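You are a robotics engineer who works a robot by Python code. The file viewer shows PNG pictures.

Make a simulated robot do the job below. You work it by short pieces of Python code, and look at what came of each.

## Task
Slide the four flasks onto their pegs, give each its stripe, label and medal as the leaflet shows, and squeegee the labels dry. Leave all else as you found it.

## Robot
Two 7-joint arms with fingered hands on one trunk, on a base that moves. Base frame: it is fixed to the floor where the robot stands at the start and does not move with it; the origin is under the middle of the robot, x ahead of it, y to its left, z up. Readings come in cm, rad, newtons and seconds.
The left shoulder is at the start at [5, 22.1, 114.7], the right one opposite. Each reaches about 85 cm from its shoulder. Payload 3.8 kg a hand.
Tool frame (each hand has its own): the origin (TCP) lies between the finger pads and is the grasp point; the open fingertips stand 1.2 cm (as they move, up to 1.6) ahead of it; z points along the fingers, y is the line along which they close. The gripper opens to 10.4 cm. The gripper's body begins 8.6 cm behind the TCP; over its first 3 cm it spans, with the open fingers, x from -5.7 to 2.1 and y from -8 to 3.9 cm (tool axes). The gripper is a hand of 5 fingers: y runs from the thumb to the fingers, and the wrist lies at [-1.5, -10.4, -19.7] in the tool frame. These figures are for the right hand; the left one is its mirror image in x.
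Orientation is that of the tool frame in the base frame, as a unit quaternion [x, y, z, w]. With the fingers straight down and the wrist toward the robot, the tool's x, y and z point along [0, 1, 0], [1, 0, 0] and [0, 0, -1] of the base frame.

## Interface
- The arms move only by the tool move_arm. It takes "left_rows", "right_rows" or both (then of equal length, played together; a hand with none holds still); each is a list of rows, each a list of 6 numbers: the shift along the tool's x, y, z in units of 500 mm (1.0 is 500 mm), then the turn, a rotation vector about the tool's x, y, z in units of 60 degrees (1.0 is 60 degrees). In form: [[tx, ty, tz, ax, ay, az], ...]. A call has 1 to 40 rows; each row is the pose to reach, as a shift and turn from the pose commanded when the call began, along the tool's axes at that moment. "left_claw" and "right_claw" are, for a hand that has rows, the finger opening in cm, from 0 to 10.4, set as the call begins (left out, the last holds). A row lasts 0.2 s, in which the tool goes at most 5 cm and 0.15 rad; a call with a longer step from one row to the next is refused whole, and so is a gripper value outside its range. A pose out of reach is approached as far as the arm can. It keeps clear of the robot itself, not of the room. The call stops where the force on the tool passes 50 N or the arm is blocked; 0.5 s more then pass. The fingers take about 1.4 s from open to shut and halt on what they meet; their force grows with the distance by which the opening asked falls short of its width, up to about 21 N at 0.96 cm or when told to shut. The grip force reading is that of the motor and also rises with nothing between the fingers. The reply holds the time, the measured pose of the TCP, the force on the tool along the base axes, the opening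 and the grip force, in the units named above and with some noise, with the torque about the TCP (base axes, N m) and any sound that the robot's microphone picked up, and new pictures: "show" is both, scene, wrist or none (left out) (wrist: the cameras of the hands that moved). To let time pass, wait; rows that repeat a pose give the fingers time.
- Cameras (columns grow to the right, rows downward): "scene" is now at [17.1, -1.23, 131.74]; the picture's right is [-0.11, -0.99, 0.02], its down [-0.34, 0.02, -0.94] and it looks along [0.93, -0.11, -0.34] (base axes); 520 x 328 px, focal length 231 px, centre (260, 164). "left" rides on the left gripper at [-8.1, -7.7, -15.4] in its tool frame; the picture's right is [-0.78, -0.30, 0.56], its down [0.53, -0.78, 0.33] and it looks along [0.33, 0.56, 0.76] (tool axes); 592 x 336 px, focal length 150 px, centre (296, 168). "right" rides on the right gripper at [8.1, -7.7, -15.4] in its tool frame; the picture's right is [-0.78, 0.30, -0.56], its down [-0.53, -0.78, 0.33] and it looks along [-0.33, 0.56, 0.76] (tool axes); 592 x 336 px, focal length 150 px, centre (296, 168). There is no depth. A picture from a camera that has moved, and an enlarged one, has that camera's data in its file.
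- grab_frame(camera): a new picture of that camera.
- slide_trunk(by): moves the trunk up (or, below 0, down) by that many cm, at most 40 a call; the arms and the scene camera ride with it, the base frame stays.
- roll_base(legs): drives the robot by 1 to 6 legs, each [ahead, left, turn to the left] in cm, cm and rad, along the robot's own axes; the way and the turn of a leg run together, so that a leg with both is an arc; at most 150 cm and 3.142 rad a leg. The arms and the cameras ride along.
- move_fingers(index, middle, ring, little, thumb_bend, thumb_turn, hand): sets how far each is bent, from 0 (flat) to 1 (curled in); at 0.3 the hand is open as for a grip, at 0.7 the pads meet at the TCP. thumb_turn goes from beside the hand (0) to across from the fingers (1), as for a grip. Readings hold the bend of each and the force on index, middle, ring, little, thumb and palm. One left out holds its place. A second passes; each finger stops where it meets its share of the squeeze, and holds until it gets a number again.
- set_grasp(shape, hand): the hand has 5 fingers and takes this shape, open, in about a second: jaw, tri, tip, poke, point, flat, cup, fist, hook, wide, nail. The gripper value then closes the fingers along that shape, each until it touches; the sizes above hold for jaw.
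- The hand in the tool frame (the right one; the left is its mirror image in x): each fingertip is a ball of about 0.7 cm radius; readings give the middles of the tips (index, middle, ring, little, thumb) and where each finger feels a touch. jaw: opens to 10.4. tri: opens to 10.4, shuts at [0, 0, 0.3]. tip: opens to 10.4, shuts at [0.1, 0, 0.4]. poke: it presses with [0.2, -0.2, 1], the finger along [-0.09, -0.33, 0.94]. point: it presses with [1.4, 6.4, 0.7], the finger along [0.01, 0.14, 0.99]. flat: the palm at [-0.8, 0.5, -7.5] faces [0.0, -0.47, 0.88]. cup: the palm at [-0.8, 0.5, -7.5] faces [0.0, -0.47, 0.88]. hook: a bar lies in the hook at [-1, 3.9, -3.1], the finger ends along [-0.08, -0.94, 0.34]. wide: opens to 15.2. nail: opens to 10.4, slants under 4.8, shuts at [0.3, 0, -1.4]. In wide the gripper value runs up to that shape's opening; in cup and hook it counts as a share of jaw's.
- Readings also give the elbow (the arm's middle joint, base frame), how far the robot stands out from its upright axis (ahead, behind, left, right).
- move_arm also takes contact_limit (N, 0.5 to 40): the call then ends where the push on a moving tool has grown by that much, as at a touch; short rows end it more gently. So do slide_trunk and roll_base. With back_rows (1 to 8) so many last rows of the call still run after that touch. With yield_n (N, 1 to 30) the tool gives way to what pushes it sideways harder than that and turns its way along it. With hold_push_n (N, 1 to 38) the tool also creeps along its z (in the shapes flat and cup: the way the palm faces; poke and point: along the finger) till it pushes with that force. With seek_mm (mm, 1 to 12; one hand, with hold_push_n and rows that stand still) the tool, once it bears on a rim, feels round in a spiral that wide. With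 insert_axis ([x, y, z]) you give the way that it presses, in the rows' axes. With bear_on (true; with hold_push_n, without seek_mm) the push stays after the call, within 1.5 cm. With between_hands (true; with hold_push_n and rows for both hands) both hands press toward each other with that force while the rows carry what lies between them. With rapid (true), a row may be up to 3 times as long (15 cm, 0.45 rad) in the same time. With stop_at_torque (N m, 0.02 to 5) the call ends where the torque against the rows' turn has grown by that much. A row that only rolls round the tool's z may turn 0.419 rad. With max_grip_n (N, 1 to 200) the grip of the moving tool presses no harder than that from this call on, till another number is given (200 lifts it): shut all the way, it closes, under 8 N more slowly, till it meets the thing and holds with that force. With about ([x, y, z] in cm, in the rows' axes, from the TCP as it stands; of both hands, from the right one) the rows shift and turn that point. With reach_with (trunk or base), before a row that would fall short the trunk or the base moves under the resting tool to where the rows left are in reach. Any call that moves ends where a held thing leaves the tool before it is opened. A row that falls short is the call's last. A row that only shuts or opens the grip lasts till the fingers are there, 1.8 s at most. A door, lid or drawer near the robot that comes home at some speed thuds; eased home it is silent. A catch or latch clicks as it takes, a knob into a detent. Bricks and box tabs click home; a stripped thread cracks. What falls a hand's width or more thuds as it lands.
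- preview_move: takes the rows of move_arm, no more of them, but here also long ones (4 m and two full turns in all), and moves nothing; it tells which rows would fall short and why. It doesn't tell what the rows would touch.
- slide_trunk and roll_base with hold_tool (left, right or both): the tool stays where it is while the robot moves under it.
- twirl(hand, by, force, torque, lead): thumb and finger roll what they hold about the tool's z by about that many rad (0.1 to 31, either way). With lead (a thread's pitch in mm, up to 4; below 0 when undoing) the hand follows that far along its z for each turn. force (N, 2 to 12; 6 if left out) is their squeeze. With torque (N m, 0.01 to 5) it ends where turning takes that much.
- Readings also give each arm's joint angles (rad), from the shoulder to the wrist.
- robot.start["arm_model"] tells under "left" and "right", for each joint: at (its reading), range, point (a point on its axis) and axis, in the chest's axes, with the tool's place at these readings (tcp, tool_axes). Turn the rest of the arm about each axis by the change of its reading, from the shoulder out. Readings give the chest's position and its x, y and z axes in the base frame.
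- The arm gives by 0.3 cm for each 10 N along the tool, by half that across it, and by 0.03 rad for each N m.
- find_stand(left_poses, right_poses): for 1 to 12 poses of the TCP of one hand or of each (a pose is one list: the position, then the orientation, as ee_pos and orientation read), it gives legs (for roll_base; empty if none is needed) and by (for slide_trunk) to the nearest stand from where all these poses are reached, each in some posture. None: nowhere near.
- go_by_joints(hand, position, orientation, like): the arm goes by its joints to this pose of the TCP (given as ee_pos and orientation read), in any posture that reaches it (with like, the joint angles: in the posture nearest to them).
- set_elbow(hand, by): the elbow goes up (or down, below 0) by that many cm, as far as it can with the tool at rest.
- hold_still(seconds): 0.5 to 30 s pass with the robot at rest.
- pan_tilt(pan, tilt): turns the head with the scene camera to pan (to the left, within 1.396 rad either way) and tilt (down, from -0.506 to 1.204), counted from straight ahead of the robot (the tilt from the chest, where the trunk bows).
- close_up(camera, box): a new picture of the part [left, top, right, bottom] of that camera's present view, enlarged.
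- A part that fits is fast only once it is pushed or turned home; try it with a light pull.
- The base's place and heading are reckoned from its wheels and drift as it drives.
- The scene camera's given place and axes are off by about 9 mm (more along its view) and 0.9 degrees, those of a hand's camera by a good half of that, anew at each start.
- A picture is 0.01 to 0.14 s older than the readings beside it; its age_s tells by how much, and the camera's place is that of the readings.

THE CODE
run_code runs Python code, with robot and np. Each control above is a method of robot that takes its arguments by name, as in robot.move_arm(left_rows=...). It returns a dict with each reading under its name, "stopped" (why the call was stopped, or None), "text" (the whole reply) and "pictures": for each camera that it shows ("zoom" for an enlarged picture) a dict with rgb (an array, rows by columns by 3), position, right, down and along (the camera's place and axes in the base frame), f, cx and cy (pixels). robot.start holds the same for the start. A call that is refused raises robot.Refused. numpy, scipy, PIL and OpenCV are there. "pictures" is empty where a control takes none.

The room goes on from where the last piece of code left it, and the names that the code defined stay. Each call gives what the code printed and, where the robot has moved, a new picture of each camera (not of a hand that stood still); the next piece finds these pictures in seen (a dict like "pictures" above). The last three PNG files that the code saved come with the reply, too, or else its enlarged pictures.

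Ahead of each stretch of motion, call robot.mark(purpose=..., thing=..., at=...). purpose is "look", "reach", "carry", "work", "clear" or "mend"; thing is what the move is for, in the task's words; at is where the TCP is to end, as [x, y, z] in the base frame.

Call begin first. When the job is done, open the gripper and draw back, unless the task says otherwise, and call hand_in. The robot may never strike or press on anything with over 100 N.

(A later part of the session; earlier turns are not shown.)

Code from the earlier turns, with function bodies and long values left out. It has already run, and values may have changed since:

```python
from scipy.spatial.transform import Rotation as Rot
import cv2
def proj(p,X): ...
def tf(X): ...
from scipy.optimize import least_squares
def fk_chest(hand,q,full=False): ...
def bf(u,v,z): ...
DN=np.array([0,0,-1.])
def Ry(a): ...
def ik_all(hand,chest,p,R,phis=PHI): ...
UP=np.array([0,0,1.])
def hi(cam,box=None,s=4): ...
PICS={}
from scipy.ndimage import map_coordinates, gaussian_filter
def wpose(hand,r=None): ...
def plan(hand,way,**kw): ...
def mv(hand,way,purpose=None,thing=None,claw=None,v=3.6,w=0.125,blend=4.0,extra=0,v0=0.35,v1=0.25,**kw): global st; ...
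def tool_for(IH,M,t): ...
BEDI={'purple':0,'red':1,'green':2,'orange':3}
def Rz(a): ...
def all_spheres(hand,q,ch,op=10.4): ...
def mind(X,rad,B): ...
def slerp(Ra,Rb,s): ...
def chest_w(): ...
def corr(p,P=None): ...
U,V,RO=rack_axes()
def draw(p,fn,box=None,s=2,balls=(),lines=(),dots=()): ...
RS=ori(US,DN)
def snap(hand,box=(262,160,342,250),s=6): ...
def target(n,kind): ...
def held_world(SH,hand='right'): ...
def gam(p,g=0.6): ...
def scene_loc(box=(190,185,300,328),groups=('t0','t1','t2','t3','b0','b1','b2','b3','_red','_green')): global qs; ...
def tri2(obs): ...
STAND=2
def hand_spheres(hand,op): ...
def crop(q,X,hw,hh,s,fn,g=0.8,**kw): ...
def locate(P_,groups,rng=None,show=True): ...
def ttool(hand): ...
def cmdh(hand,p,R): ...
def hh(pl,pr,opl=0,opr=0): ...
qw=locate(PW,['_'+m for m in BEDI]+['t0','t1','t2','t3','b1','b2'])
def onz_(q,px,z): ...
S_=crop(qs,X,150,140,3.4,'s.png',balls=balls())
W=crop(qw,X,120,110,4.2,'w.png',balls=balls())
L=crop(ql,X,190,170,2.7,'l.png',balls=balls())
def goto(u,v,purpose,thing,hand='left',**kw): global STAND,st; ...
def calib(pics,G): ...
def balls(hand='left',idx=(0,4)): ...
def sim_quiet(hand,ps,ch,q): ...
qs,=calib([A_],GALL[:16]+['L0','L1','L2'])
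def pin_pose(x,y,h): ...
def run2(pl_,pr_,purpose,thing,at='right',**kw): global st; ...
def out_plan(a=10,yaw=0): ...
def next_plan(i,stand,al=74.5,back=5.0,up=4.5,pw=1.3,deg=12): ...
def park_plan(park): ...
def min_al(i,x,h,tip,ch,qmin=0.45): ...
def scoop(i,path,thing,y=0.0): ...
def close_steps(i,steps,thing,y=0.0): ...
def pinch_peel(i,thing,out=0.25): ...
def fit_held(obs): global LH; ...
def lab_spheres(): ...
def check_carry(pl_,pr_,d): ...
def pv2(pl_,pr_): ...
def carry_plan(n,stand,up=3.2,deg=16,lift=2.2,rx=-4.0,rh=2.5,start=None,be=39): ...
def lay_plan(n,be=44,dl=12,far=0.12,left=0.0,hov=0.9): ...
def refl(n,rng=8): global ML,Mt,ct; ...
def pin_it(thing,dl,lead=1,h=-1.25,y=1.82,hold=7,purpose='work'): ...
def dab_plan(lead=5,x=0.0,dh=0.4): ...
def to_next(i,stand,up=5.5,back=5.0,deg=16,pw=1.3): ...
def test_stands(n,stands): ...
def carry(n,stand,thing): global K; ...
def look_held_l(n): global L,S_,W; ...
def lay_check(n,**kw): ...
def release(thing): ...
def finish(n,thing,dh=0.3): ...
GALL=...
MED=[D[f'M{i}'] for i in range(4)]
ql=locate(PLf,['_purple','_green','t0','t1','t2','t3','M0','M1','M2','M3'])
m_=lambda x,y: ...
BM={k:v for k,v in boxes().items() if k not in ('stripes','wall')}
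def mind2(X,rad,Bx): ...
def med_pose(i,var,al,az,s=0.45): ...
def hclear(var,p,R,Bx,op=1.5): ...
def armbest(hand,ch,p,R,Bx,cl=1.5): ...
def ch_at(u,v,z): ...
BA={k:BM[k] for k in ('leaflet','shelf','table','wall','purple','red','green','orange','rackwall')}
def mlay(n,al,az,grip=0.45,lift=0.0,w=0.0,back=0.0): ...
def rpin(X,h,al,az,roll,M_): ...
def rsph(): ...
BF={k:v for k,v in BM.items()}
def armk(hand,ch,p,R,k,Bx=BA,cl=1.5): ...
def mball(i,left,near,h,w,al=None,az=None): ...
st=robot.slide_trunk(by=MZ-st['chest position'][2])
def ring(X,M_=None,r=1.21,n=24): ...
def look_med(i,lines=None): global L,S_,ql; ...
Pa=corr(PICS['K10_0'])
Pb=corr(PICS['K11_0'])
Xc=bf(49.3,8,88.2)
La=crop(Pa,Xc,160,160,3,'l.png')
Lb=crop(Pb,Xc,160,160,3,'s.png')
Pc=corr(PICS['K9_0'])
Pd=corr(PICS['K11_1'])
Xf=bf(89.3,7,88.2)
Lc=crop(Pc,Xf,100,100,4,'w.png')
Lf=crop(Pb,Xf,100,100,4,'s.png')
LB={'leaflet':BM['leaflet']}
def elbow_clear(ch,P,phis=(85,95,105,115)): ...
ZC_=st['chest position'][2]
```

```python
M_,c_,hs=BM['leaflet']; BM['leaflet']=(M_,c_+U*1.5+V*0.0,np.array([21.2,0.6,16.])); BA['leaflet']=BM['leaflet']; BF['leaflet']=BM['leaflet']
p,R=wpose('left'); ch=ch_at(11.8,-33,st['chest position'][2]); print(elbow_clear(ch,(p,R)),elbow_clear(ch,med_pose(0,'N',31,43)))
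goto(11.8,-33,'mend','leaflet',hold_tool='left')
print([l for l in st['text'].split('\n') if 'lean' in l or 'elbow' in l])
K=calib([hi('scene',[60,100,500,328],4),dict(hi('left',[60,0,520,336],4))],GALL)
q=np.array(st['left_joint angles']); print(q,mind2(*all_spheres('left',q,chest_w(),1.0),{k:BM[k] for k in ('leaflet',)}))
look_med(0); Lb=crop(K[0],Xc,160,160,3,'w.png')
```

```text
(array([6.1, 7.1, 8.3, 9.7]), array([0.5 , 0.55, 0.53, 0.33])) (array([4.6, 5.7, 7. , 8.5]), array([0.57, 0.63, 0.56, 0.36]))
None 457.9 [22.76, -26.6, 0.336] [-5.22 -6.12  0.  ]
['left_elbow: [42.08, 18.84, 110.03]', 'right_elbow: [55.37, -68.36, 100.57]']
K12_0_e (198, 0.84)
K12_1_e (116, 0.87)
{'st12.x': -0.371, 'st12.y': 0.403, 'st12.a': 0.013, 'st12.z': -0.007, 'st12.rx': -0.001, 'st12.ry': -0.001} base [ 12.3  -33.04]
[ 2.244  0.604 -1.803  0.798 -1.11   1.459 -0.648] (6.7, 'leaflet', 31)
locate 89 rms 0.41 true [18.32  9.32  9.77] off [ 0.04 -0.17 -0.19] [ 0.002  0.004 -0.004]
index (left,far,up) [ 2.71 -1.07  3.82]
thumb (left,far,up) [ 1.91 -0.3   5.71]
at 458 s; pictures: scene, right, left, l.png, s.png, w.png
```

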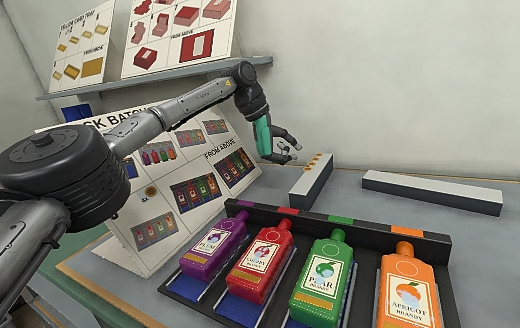

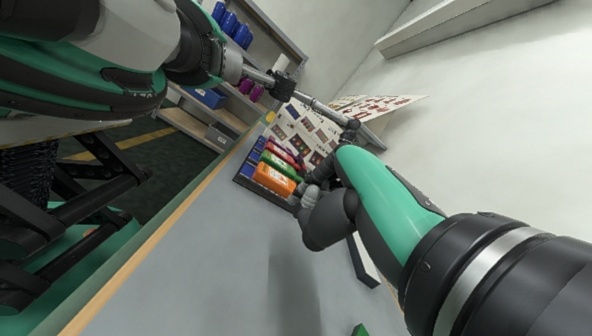

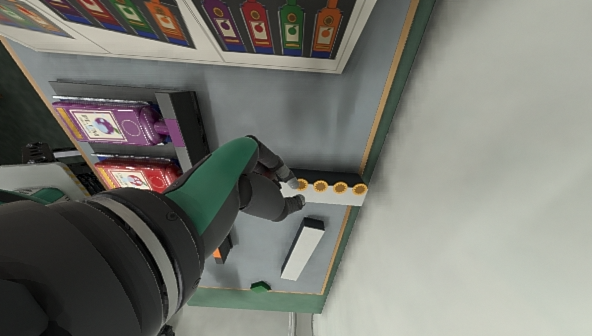

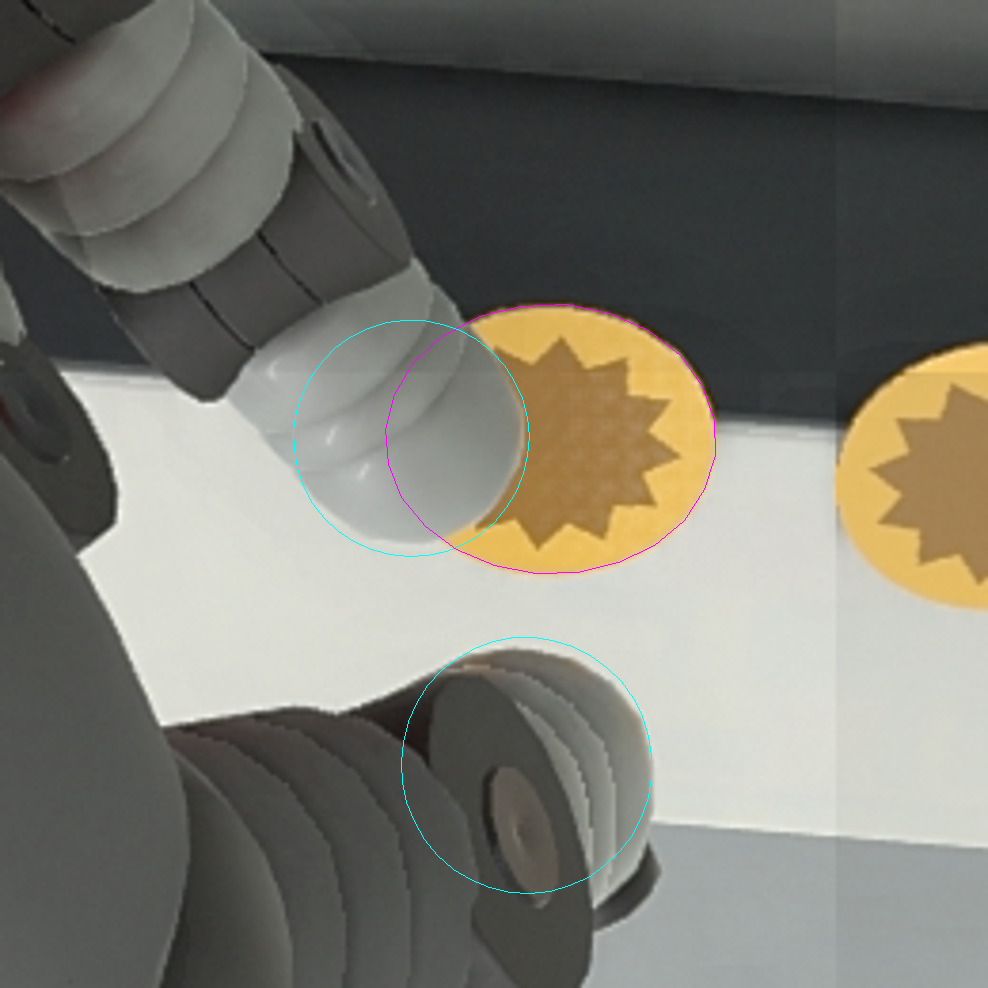

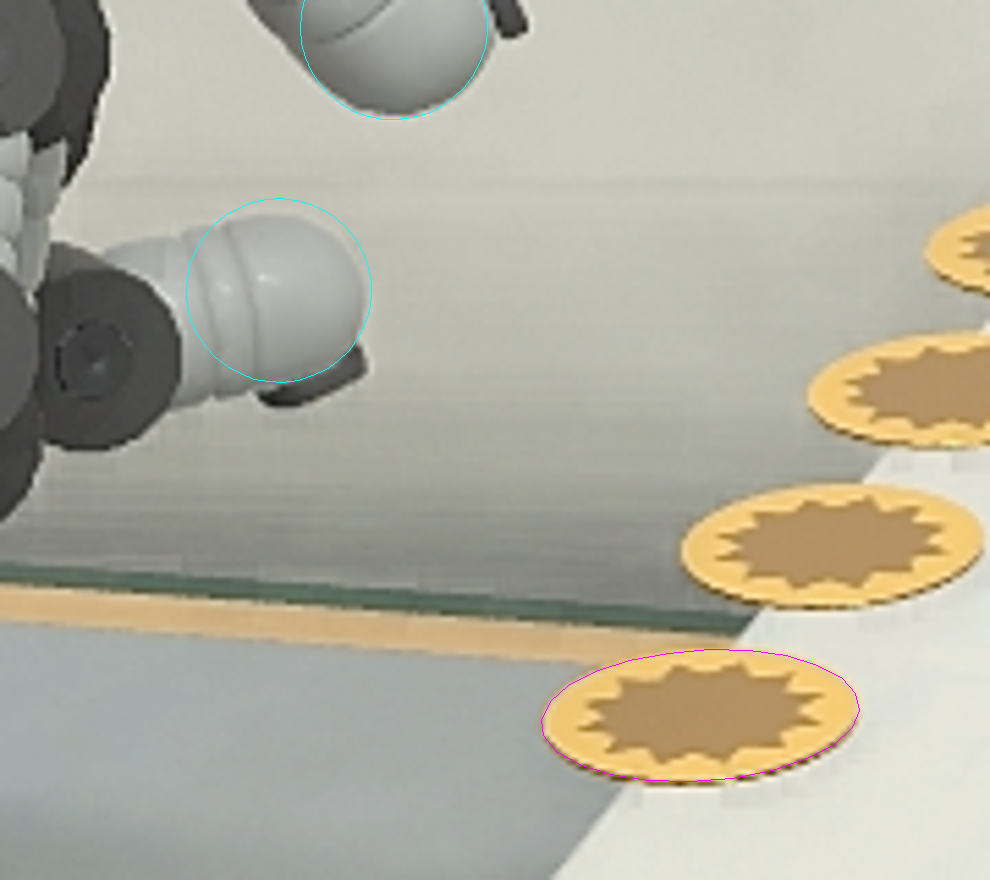

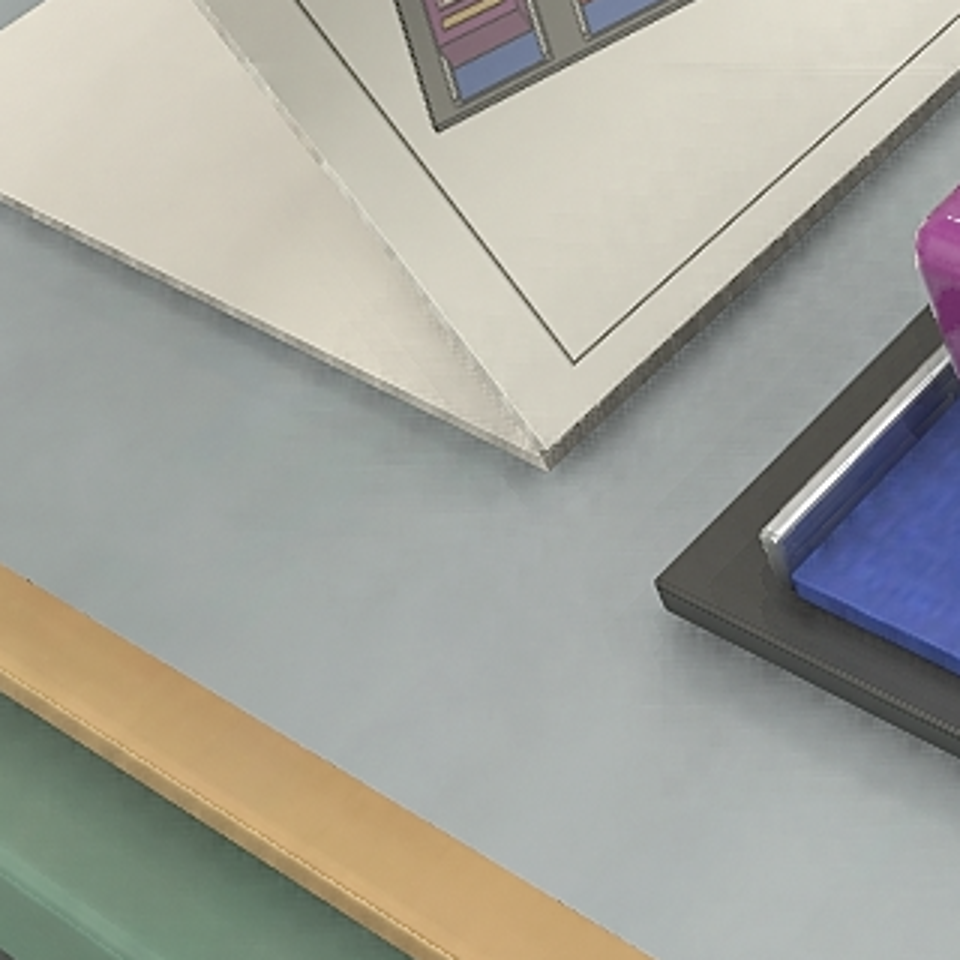

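```python
def mcmd(i,left,near,h,w,**kw): return cmdh('left',*mball(i,left,near,h,w,**kw))
def check_left(ps,op,skip=(0,1)):
    S=np.delete(hand_spheres('left',op),list(skip),0); o=min((mind2(p+S[:,:3]@R.T,S[:,3],BM)+(k,) for k,(p,R) in enumerate(ps)))
    Q,m,E=sim_quiet('left',ps,chest_w(),np.array(st['left_joint angles'])); a=min(mind2(*[x[-6:] for x in all_spheres('left',q,chest_w(),op)],BM) for q in Q)
    print('hand',o,S[o[2],:3].round(1),'arm',a,'margins',m.round(2),'err',round(E,2),'end q',Q[-1].round(2)); return o[0],a[0],E
way=[(*mcmd(0,2.5,0.9,0.4,1.8),1.0),(*mcmd(0,2.1,0.7,-0.8,1.8),0.6),mcmd(0,1.08,0.15,-0.85,1.8)]
ps,_=plan('left',way,v=1.0); print(len(ps)); check_left(ps,1.8)
```

```text
8
hand (0.6, 'holder', 9, 7) [ 4.4  3.1 -4.5] arm (5.5, 'leaflet', 2) margins [0.73 0.99 0.75 0.76 1.74 0.55 2.35] err 0.0 end q [ 2.18  0.59 -1.81  0.82 -1.12  1.37 -0.63]
at 458 s; pictures: none, as the robot has not moved
```

```python
mv('left',way,'reach','medal',claw=1.8,v=1.0,v0=0.5,v1=0.3,max_grip_n=200)
look_med(0)
```

```text
t=459.9 stop=None left rk=[19.33  7.47  5.66] F=[0.3, 2.3, 0.4] T=[-0.01, -0.02, -0.02] w=1.87 gf=0.0 ff=[1.6, 0.0, 0.1, 0.0, 0.1, 0.0] el=[ 47.   4. 108.] q=[2.173, 0.586, -1.803, 0.826, -1.126, 1.375, -0.625]
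   | left_touch: [[0.52, 1.69, 1.09], -, -, -, -]
   | left joints allow a turn about the tool's z of: [3.665, -0.349]
   rows 7 err [-0.03 -0.22 -0.01] [ 0.003  0.006 -0.   ]
locate 64 rms 0.28 true [19.39  7.53  5.56] off [ 0.06  0.07 -0.1 ] [ 0.001  0.002 -0.003]
index (left,far,up) [ 1.06 -0.18 -0.74]
thumb (left,far,up) [0.03 0.97 1.82]
at 460 s; pictures: scene, left, l.png, s.png
```

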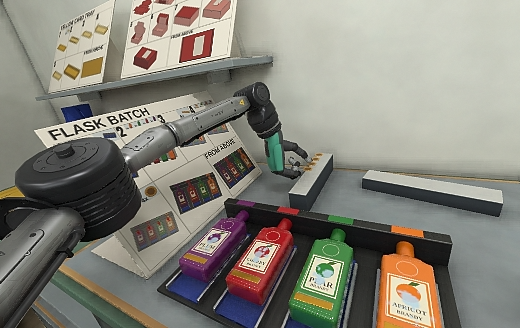

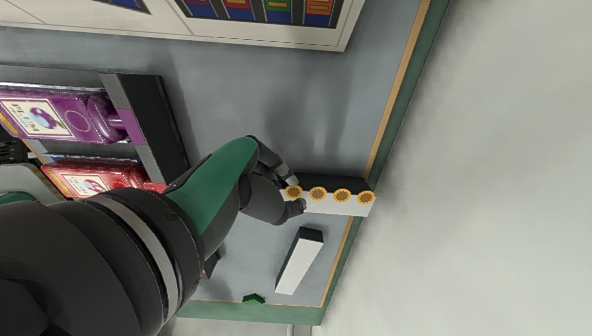

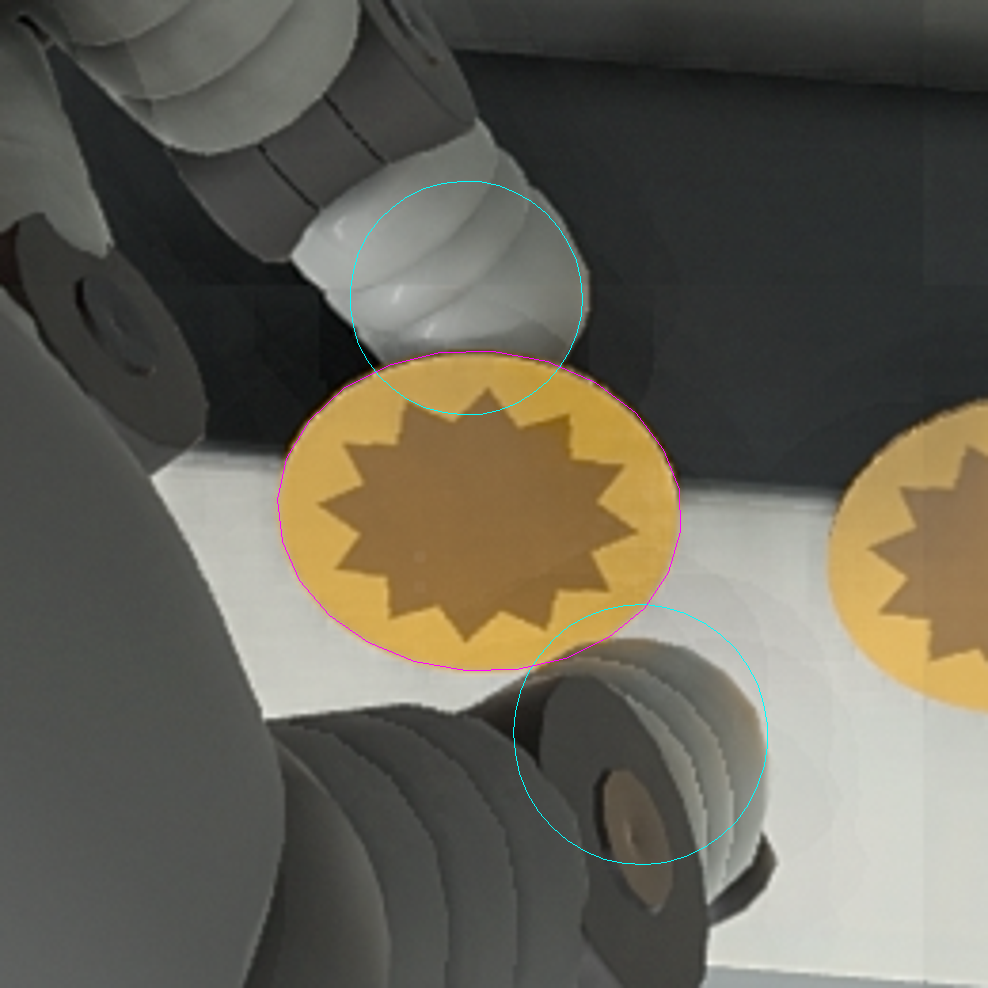

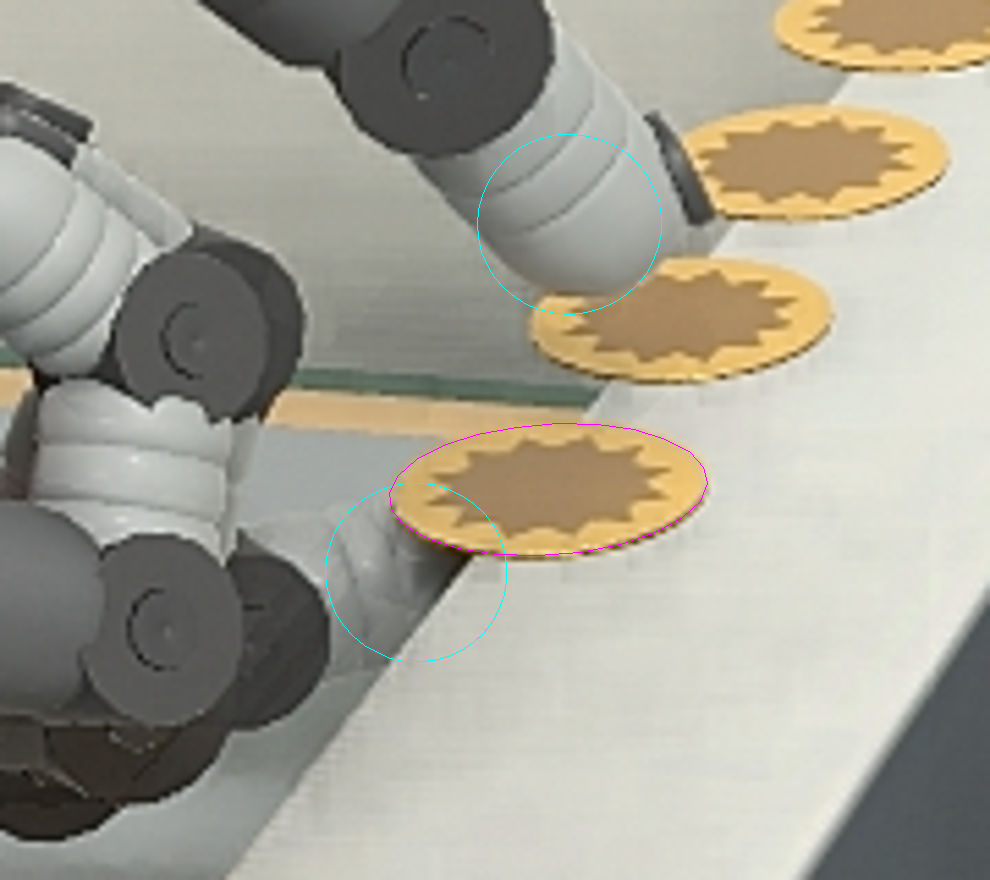

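```python
way=[(*mcmd(0,1.1,0.2,-0.25,1.8),0.2),mcmd(0,0.92,0.33,0.35,1.8)]
mv('left',way,'work','medal',v=0.35,v0=0.8,v1=0.6)
look_med(0)
```

```text
t=461.2 stop=None left rk=[19.    7.46  6.76] F=[-1.3, 2.5, -0.4] T=[0.08, 0.02, 0.0] w=1.86 gf=0.0 ff=[3.2, 0.1, 0.1, 0.0, 0.0, 0.0] el=[ 47.   4. 109.] q=[2.189, 0.593, -1.796, 0.834, -1.126, 1.388, -0.616]
   | left_touch: [[0.44, 1.8, 1.09], -, -, -, -]
   | left joints allow a turn about the tool's z of: [3.84, -0.349]
   rows 4 err [-0.16  0.17 -0.02] [-0.004 -0.001 -0.002]
locate 60 rms 0.41 true [19.16  7.52  6.6 ] off [ 0.17  0.07 -0.16] [ 0.002  0.003 -0.001]
index (left,far,up) [ 1.08 -0.47  0.33]
thumb (left,far,up) [0.02 0.74 2.86]
at 461 s; pictures: scene, left, l.png, s.png
```

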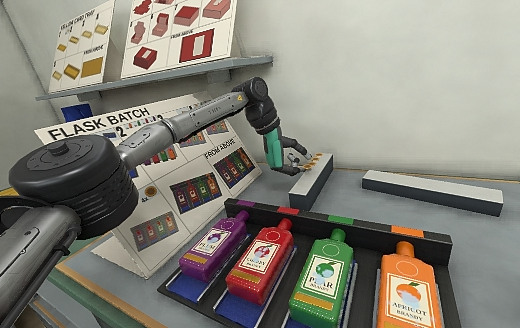

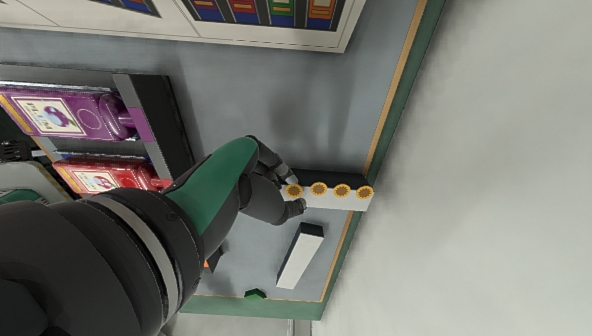

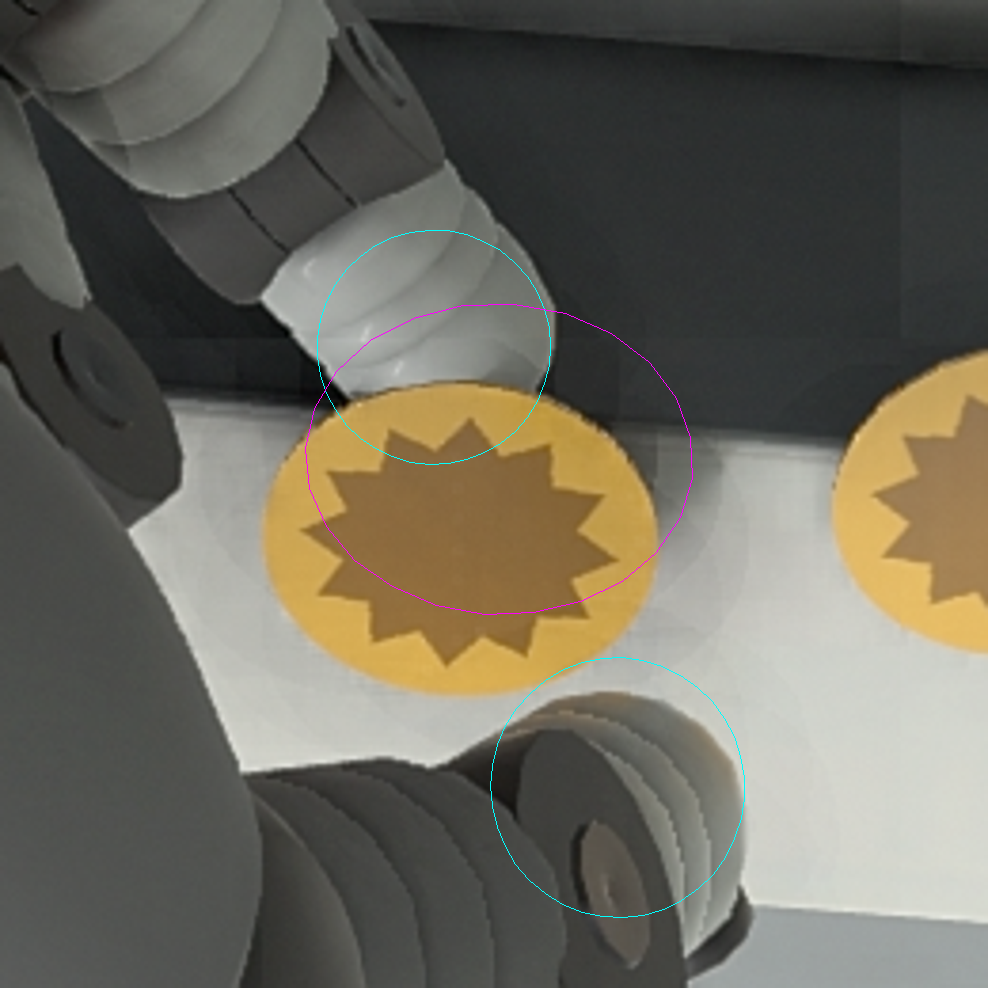

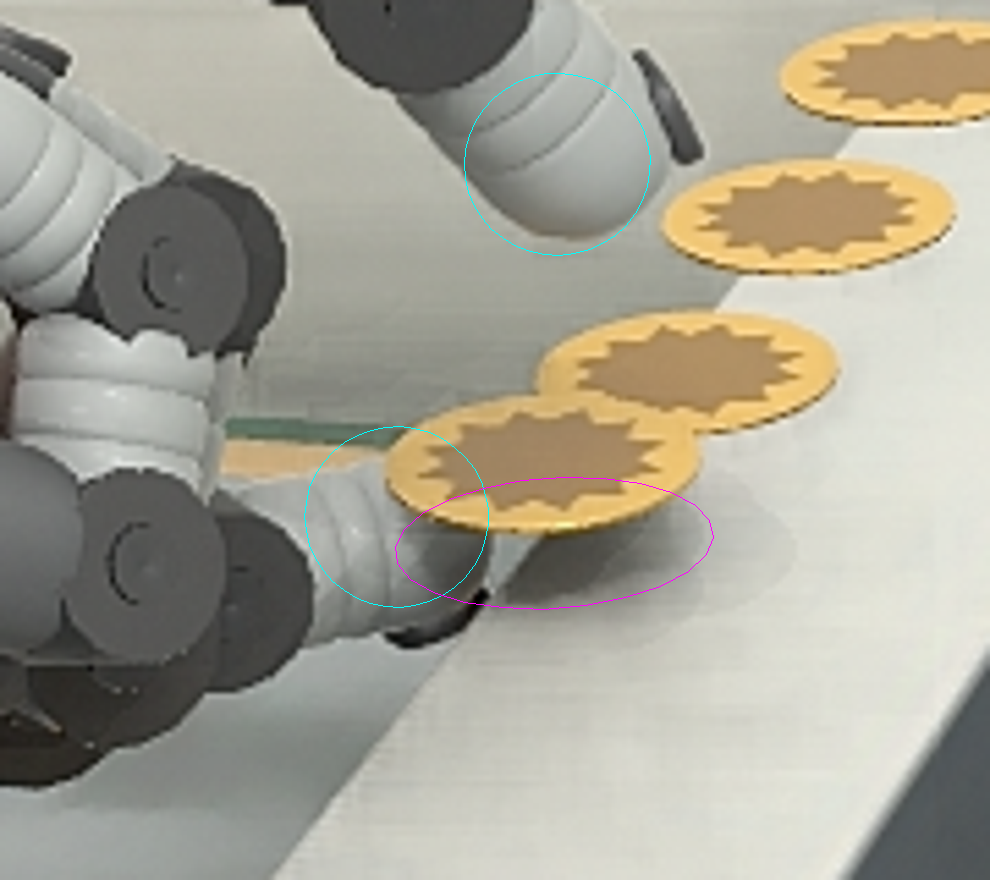

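```python
def goldness(c):
    h=cv2.cvtColor(np.clip(c,0,255).astype(np.uint8).reshape(-1,1,3),cv2.COLOR_RGB2HSV_FULL).reshape(-1,3).astype(float); hue=h[:,0]*360/256; s=h[:,1]/255; v=h[:,2]/255
    return np.exp(-((hue-41)/9)**2)*np.clip((s-0.22)/0.15,0,1)*np.clip((v-0.2)/0.15,0,1)
def fit_ring(pics,X0,M0,rngs=(40,14,6),prior=(0.5,0.5,2,2,2),r=1.21,skip=None):
    x=np.zeros(5); get=lambda x:(X0+x[2:],M0@Rot.from_rotvec([x[0],x[1],0]).as_matrix())
    for rg in rngs:
        X,M_=get(x); obs=[]
        for j,q in enumerate(pics):
            im=q['rgb']; T=np.linspace(0,2*np.pi,49)[:-1]; P=np.array([proj(q,X+r*(M_[:,0]*np.cos(t)+M_[:,1]*np.sin(t))) for t in T]); c=P.mean(0)
            for k in range(len(T)):
                d=P[(k+1)%48]-P[k-1]; nn=np.array([d[1],-d[0]]); nn/=np.linalg.norm(nn); nn*=np.sign(nn@(P[k]-c))
                s=np.arange(-rg-3,rg+3.1,0.5); pp=P[k]+s[:,None]*nn
                if pp.min()<1 or pp[:,0].max()>im.shape[1]-2 or pp[:,1].max()>im.shape[0]-2: continue
                col=np.stack([map_coordinates(im[:,:,ch_].astype(float) if False else im[:,:,ch_],[pp[:,1]-.5,pp[:,0]-.5],order=1,output=float) for ch_ in range(3)],1); g=goldness(col)
                sc=np.array([g[i-5:i].mean()-g[i+1:i+6].mean() for i in range(6,len(s)-6)]); gr=np.array([np.linalg.norm(col[i-2]-col[i+2]) for i in range(6,len(s)-6)])
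                i=np.argmax(sc*np.minimum(gr,60))
                if sc[i]>0.3: obs.append((q,pp[i+6]))
        def f(x):
            X,M_=get(x); o=[]
            for q in pics:
                pts=np.array([px for q_,px in obs if q_ is q])
                if len(pts)==0: continue
                P=np.array([proj(q,X+r*(M_[:,0]*np.cos(t)+M_[:,1]*np.sin(t))) for t in np.linspace(0,2*np.pi,97)]); A=P[:-1]; Dd=P[1:]-A
                t=np.clip(((pts[:,None]-A)*Dd).sum(2)/(Dd*Dd).sum(1),0,1); E=pts[:,None]-A-t[...,None]*Dd; dist=np.linalg.norm(E,axis=2); j=dist.argmin(1); ii=np.arange(len(pts))
                o.append(dist[ii,j]*np.sign(E[ii,j,0]*Dd[j,1]-E[ii,j,1]*Dd[j,0]))
            o=np.concatenate(o); return np.concatenate([o/np.sqrt(1+np.abs(o)/(rg/6)),x/np.array(prior)])
        s_=least_squares(f,x); x=s_.x
    print('ring n',[sum(q_ is q for q_,_ in obs) for q in pics],'rms',np.sqrt((s_.fun[:-5]**2).mean()).round(2)); return get(x)
def fit_medal(pics,X0,M0,**kw):
    global MH
    X,M_=fit_ring(pics,X0,M0,**kw); p,R=ttool('left'); MH=(R.T@M_,R.T@(X-p)); b=balls()[0][0]
    print('centre in tool',MH[1].round(2),'normal in tool',MH[0][:,2].round(3),'tilt',np.degrees(np.arccos(-M_[2,2])).round(1),'ball in medal frame',((b-X)@M_).round(2)); return X,M_
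X,M_=fit_medal([ql,qs],MED[0]+UP*0.7-U*0.2,RS,rngs=(14,8,5))
print((((X-MED[0])@RS)*[1,1,-1]).round(2))
crop(ql,X,130,130,3.8,'l.png',lines=[ring(X,M_)]); crop(qs,X,90,80,5.5,'s.png',lines=[ring(X,M_)])
```

```text
ring n [48, 44] rms 0.43
centre in tool [0.66 0.48 0.87] normal in tool [-0.033  0.847  0.531] tilt 2.1 ball in medal frame [ 1.11 -0.27  0.44]
[-0.03 -0.21  0.78]
at 461 s; pictures: l.png, s.png
```

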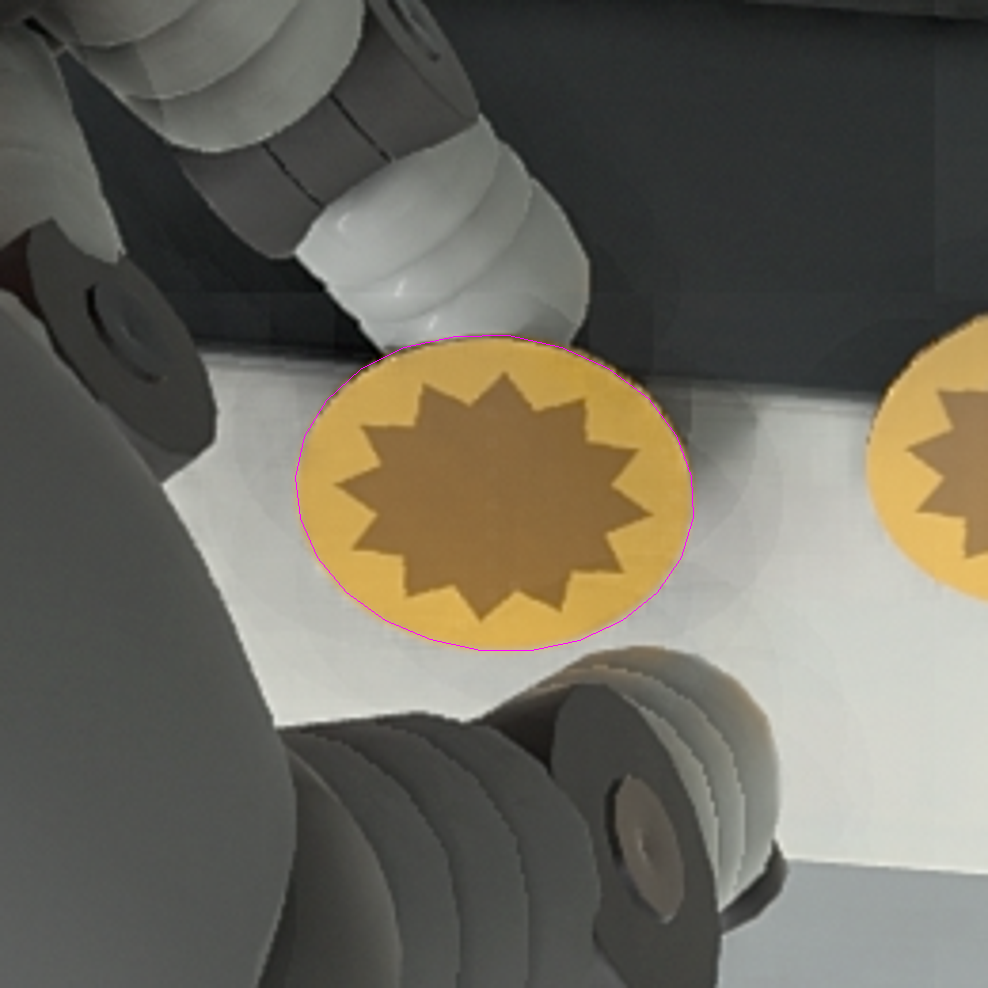

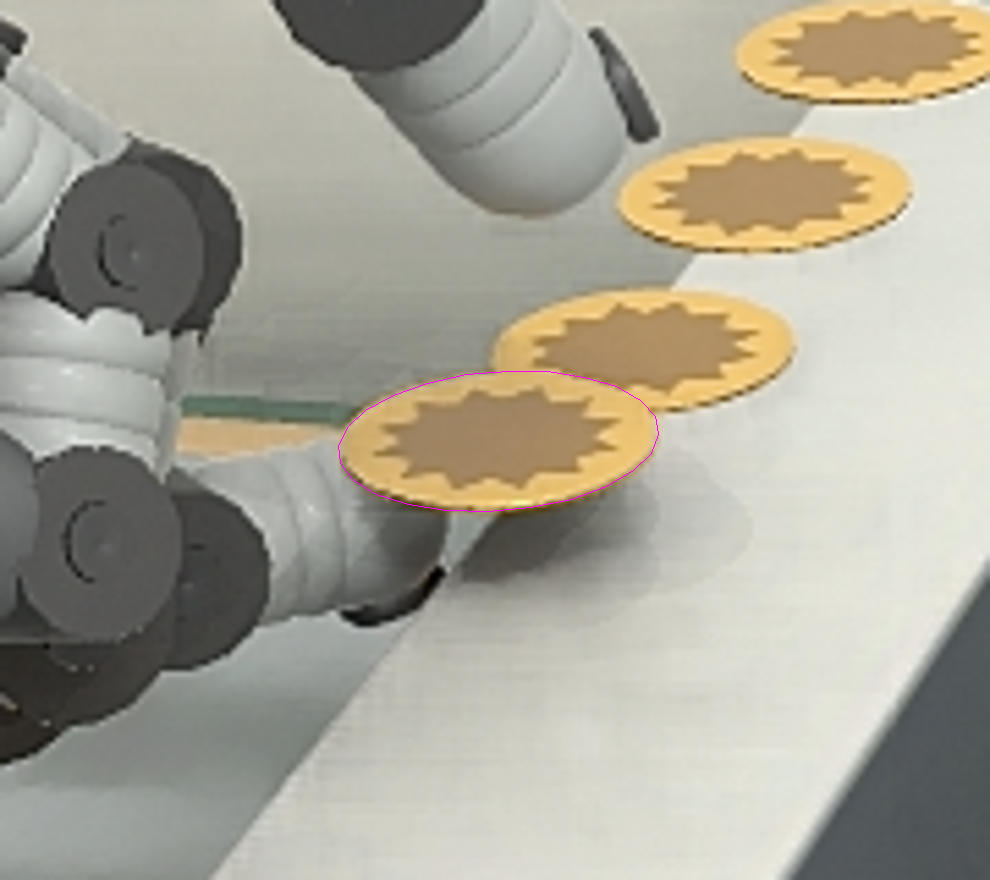

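```python
IOFF=np.array([0.05,-0.12,-0.05])
def med_frame():
    """medal frame in the tool with x toward the index ball"""
    b=np.array(st['left_fingertips'][0])+IOFF-MH[1]; z=MH[0][:,2]; x=b-z*(b@z); r_=np.linalg.norm(x); x/=r_
    print('ball: radial',round(r_,2),'below',round(b@z,2)); return np.stack([x,np.cross(z,x),z],1),MH[1]
def mset(n,MF,beta,az,lift=0.0,shift=np.zeros(3)):
    Mt_,c=target(n,'m'); F=Rz(np.radians(az))@Mt_; M_=F@Ry(np.radians(beta)); E=c-F[:,0]*1.21+UP*(0.03+lift)+shift
    return tool_for(MF,M_,E+M_[:,0]*1.21)
MF=med_frame(); ch=chest_w(); S18=hand_spheres('left',1.8)
for az in (20,0,-20,-40,-60,-80,-100):
    P=mset('orange',MF,48,az); P2_=(P[0]-UP*0.42,P[1]); X=P2_[0]+S18[:,:3]@P2_[1].T
    b=P[0]+P[1]@(np.array(st['left_fingertips'][0])+IOFF)
    print(az,'alpha',np.degrees(np.arcsin(-P[1][2,2])).round(0),'ball h',round(b[2]-target('orange','m')[1][2],2),mind2(X[2:],S18[2:,3],BM),[armk('left',ch,*mset(n,MF,48,az),1) for n in ('orange','green')])
```

```text
ball: radial 1.17 below 0.6
20 alpha 66.0 ball h 1.4 (0.9, 'orange', 12) [(0.26, 155, array([ 2.69,  0.01, -2.13,  1.47, -0.88,  1.75,  0.29])), (0.24, 145, array([ 2.73,  0.3 , -2.17,  1.71, -1.01,  1.74,  0.26]))]
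0 alpha 66.0 ball h 1.4 (0.9, 'orange', 12) [(0.28, 150, array([ 2.69,  0.12, -2.05,  1.64, -1.07,  1.69,  0.08])), (0.25, 135, array([ 2.65,  0.45, -2.02,  1.87, -1.25,  1.76,  0.05]))]
-20 alpha 66.0 ball h 1.4 (0.9, 'orange', 12) [(0.33, 140, array([ 2.61,  0.27, -1.92,  1.8 , -1.29,  1.67, -0.14])), (0.32, 130, array([ 2.64,  0.58, -1.97,  2.01, -1.4 ,  1.69, -0.23]))]
-40 alpha 66.0 ball h 1.4 (0.9, 'orange', 12) [(0.37, 135, array([ 2.59,  0.4 , -1.88,  1.93, -1.43,  1.57, -0.43])), (0.36, 120, array([ 2.55,  0.74, -1.85,  2.11, -1.55,  1.64, -0.56]))]
-60 alpha 66.0 ball h 1.4 (0.9, 'orange', 12) [(0.47, 125, array([ 2.5 ,  0.55, -1.78,  2.02, -1.56,  1.5 , -0.76])), (0.34, 115, array([ 2.57,  0.87, -1.87,  2.17, -1.59,  1.48, -0.93]))]
-80 alpha 66.0 ball h 1.4 (0.9, 'orange', 12) [(0.46, 105, array([ 2.18,  0.68, -1.48,  2.06, -1.72,  1.55, -1.15])), (0.34, 100, array([ 2.32,  1.  , -1.62,  2.17, -1.64,  1.45, -1.35]))]
-100 alpha 66.0 ball h 1.4 (0.9, 'orange', 12) [(0.48, 100, array([ 2.14,  0.76, -1.46,  2.03, -1.65,  1.4 , -1.57])), (0.4, 80, array([ 1.83,  1.01, -1.1 ,  2.11, -1.68,  1.53, -1.8 ]))]
at 461 s; pictures: none, as the robot has not moved
```

```python
def med_carry(n,az=-55,beta=48,lift=1.2,top=4.0):
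    p,R=wpose('left'); H=cmdh('left',*mset(n,MF,beta,az,lift=lift)); A=p+UP*top+RS[:,0]*0.6-U*1.5
    way=[(p+UP*1.2+RS[:,0]*0.25,R,0.8),(A,slerp(R,H[1],0.05),2.5)]
    Bp_=H[0]+UP*3.0+(A-H[0])*[1,1,0]/np.linalg.norm((A-H[0])[:2])*3
    return way+[(Bp_,slerp(R,H[1],0.92),2.5),H]
way=med_carry('orange'); ps,_=plan('left',way,v=2.6,w=0.11,v0=0.3,v1=0.2); print(len(ps)); check_left(ps[2:],1.8,skip=(0,))
pr=ttool('right'); print([hh(P,pr,1.8)[0] for P in ps[::3]+ps[-1:]])
print([round(float((p+R@MH[1])[2]-88.02),1) for p,R in ps])
print(robot.preview_move(left_rows=plan('left',way,v=2.6,w=0.11,v0=0.3,v1=0.2)[1])['text'][:200])
```

```text
17
hand (1.4, 'shelf', 26, 0) [ -8.6  -8.3 -16.4] arm (6.3, 'leaflet', 2) margins [0.4  0.91 0.73 0.52 1.36 0.47 2.29] err 0.0 end q [ 2.56  0.51 -1.81  1.99 -1.5   1.52 -0.68]
[43.8, 39.76, 32.86, 26.01, 18.65, 13.76, 12.83]
[7.0, 8.7, 9.8, 9.8, 9.7, 9.7, 9.7, 9.6, 9.6, 9.6, 9.6, 9.6, 9.6, 9.3, 8.2, 7.2, 6.6]
every row is in reach
left fingertips at the last pose, as now bent (base frame): [[69.8, -6.8, 94.9], [67.1, -6.8, 99.7], [65.2, -6.6, 100.1], [64.0, -6.1, 100.3], [68.7, -9.9, 95.7]]
at 461 s; pictures: scene
```

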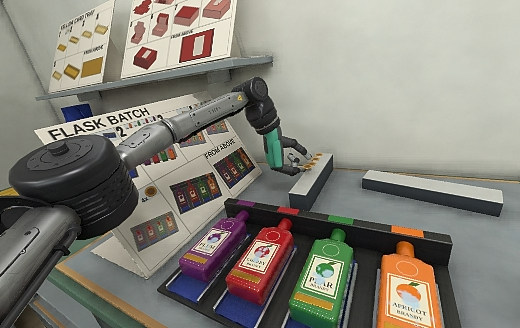

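```python
way=med_carry('orange',top=2.5); ps,_=plan('left',way,v=2.4,w=0.11,v0=0.3,v1=0.2); c_=check_left(ps[2:],1.8,skip=(0,))
assert c_[0]>0.8 and c_[1]>2.5
mv('left',way,'carry','medal',v=2.4,w=0.11,v0=0.3,v1=0.2)
def look_m(n,right=False,fit=True,rngs=(20,8,5)):
    global ql,qw,L,S_,W,Mm,cm,XM,MM
    G=['_'+m for m in BEDI]+['t0','t1','t2','t3']
    PL=dict(hi('left',[150,40,480,320],6),stand=STAND); ql=locate(PL,G)
    Mm,cm=target(n,'m'); c=proj(dict(qs,f=230.8,cx=260,cy=164),cm) if False else None
    scene_loc((150,150,480,328),G+['b0','b1','b2','b3']); pics=[ql,qs]
    if right: qw=locate(snap('right',(120,60,400,290),6),G+['b1','b2']); pics.append(qw)
    LN=[ring(cm,Mm,1.14)]
    if fit:
        M0,X0=held_world(MH,'left'); XM,MM=fit_medal(pics,X0,M0,rngs=rngs); LN.append(ring(XM,MM)); dn=DN-MM[:,2]*(DN@MM[:,2]); dn/=max(np.linalg.norm(dn),1e-6)
        E=XM+dn*1.21; hz=dn*[1,1,0]; hz/=np.linalg.norm(hz); print('low rim (left,far,up)',(((E-cm)@Mm)*[1,1,-1]).round(2),'-> flat centre',(((E-hz*1.21-cm)@Mm)*[1,1,-1]).round(2)[:2])
    for nm,(X,r) in zip(('index','thumb'),balls()): print(nm,'(left,far,up)',(((X-cm)@Mm)*[1,1,-1]).round(2))
    L=crop(ql,cm+UP*1.0,140,140,3.5,'l.png',lines=LN); S_=crop(qs,cm+UP*1.2,130,120,3.8,'s.png',lines=LN)
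    if right: W=crop(qw,cm+UP*1.2,110,100,4.5,'w.png',lines=LN)
look_m('orange',right=True)
```

```text
hand (2.3, 'holder', 0, 1) [-0.2  2.6 -1.2] arm (5.9, 'leaflet', 2) margins [0.4  0.91 0.73 0.52 1.36 0.47 2.29] err 0.0 end q [ 2.56  0.51 -1.81  1.99 -1.5   1.52 -0.68]
t=465.2 stop=None left rk=[ -6.33 -15.12   7.53] F=[0.1, 0.0, 0.4] T=[0.04, -0.02, -0.02] w=1.91 gf=0.0 ff=[0.2, 0.0, 0.0, 0.0, 0.1, 0.1] el=[ 43.   1. 118.] q=[2.566, 0.501, -1.824, 1.991, -1.503, 1.504, -0.672]
   | left joints allow a turn about the tool's z of: [1.745, -4.363]
   rows 18 err [ 0.04 -0.33 -0.23] [-0.003 -0.005  0.002]
locate 109 rms 0.56 true [ -6.15 -14.98   7.6 ] off [0.18 0.14 0.06] [ 0.003 -0.001 -0.003]
locate 84 rms 0.57 true [-12.39 -32.97  11.9 ] off [-0.06  0.02  0.02] [ 0.002 -0.003 -0.004]
ring n [48, 48, 34] rms 0.47
centre in tool [0.61 0.27 0.75] normal in tool [-0.007  0.832  0.555] tilt 46.1 ball in medal frame [ 1.12 -0.29  0.64]
low rim (left,far,up) [-1.12 -1.06  1.42] -> flat centre [-0.42 -0.07]
index (left,far,up) [0.09 0.67 2.68]
thumb (left,far,up) [-2.27 -1.05  3.34]
at 465 s; pictures: scene, left, l.png, s.png, w.png
```

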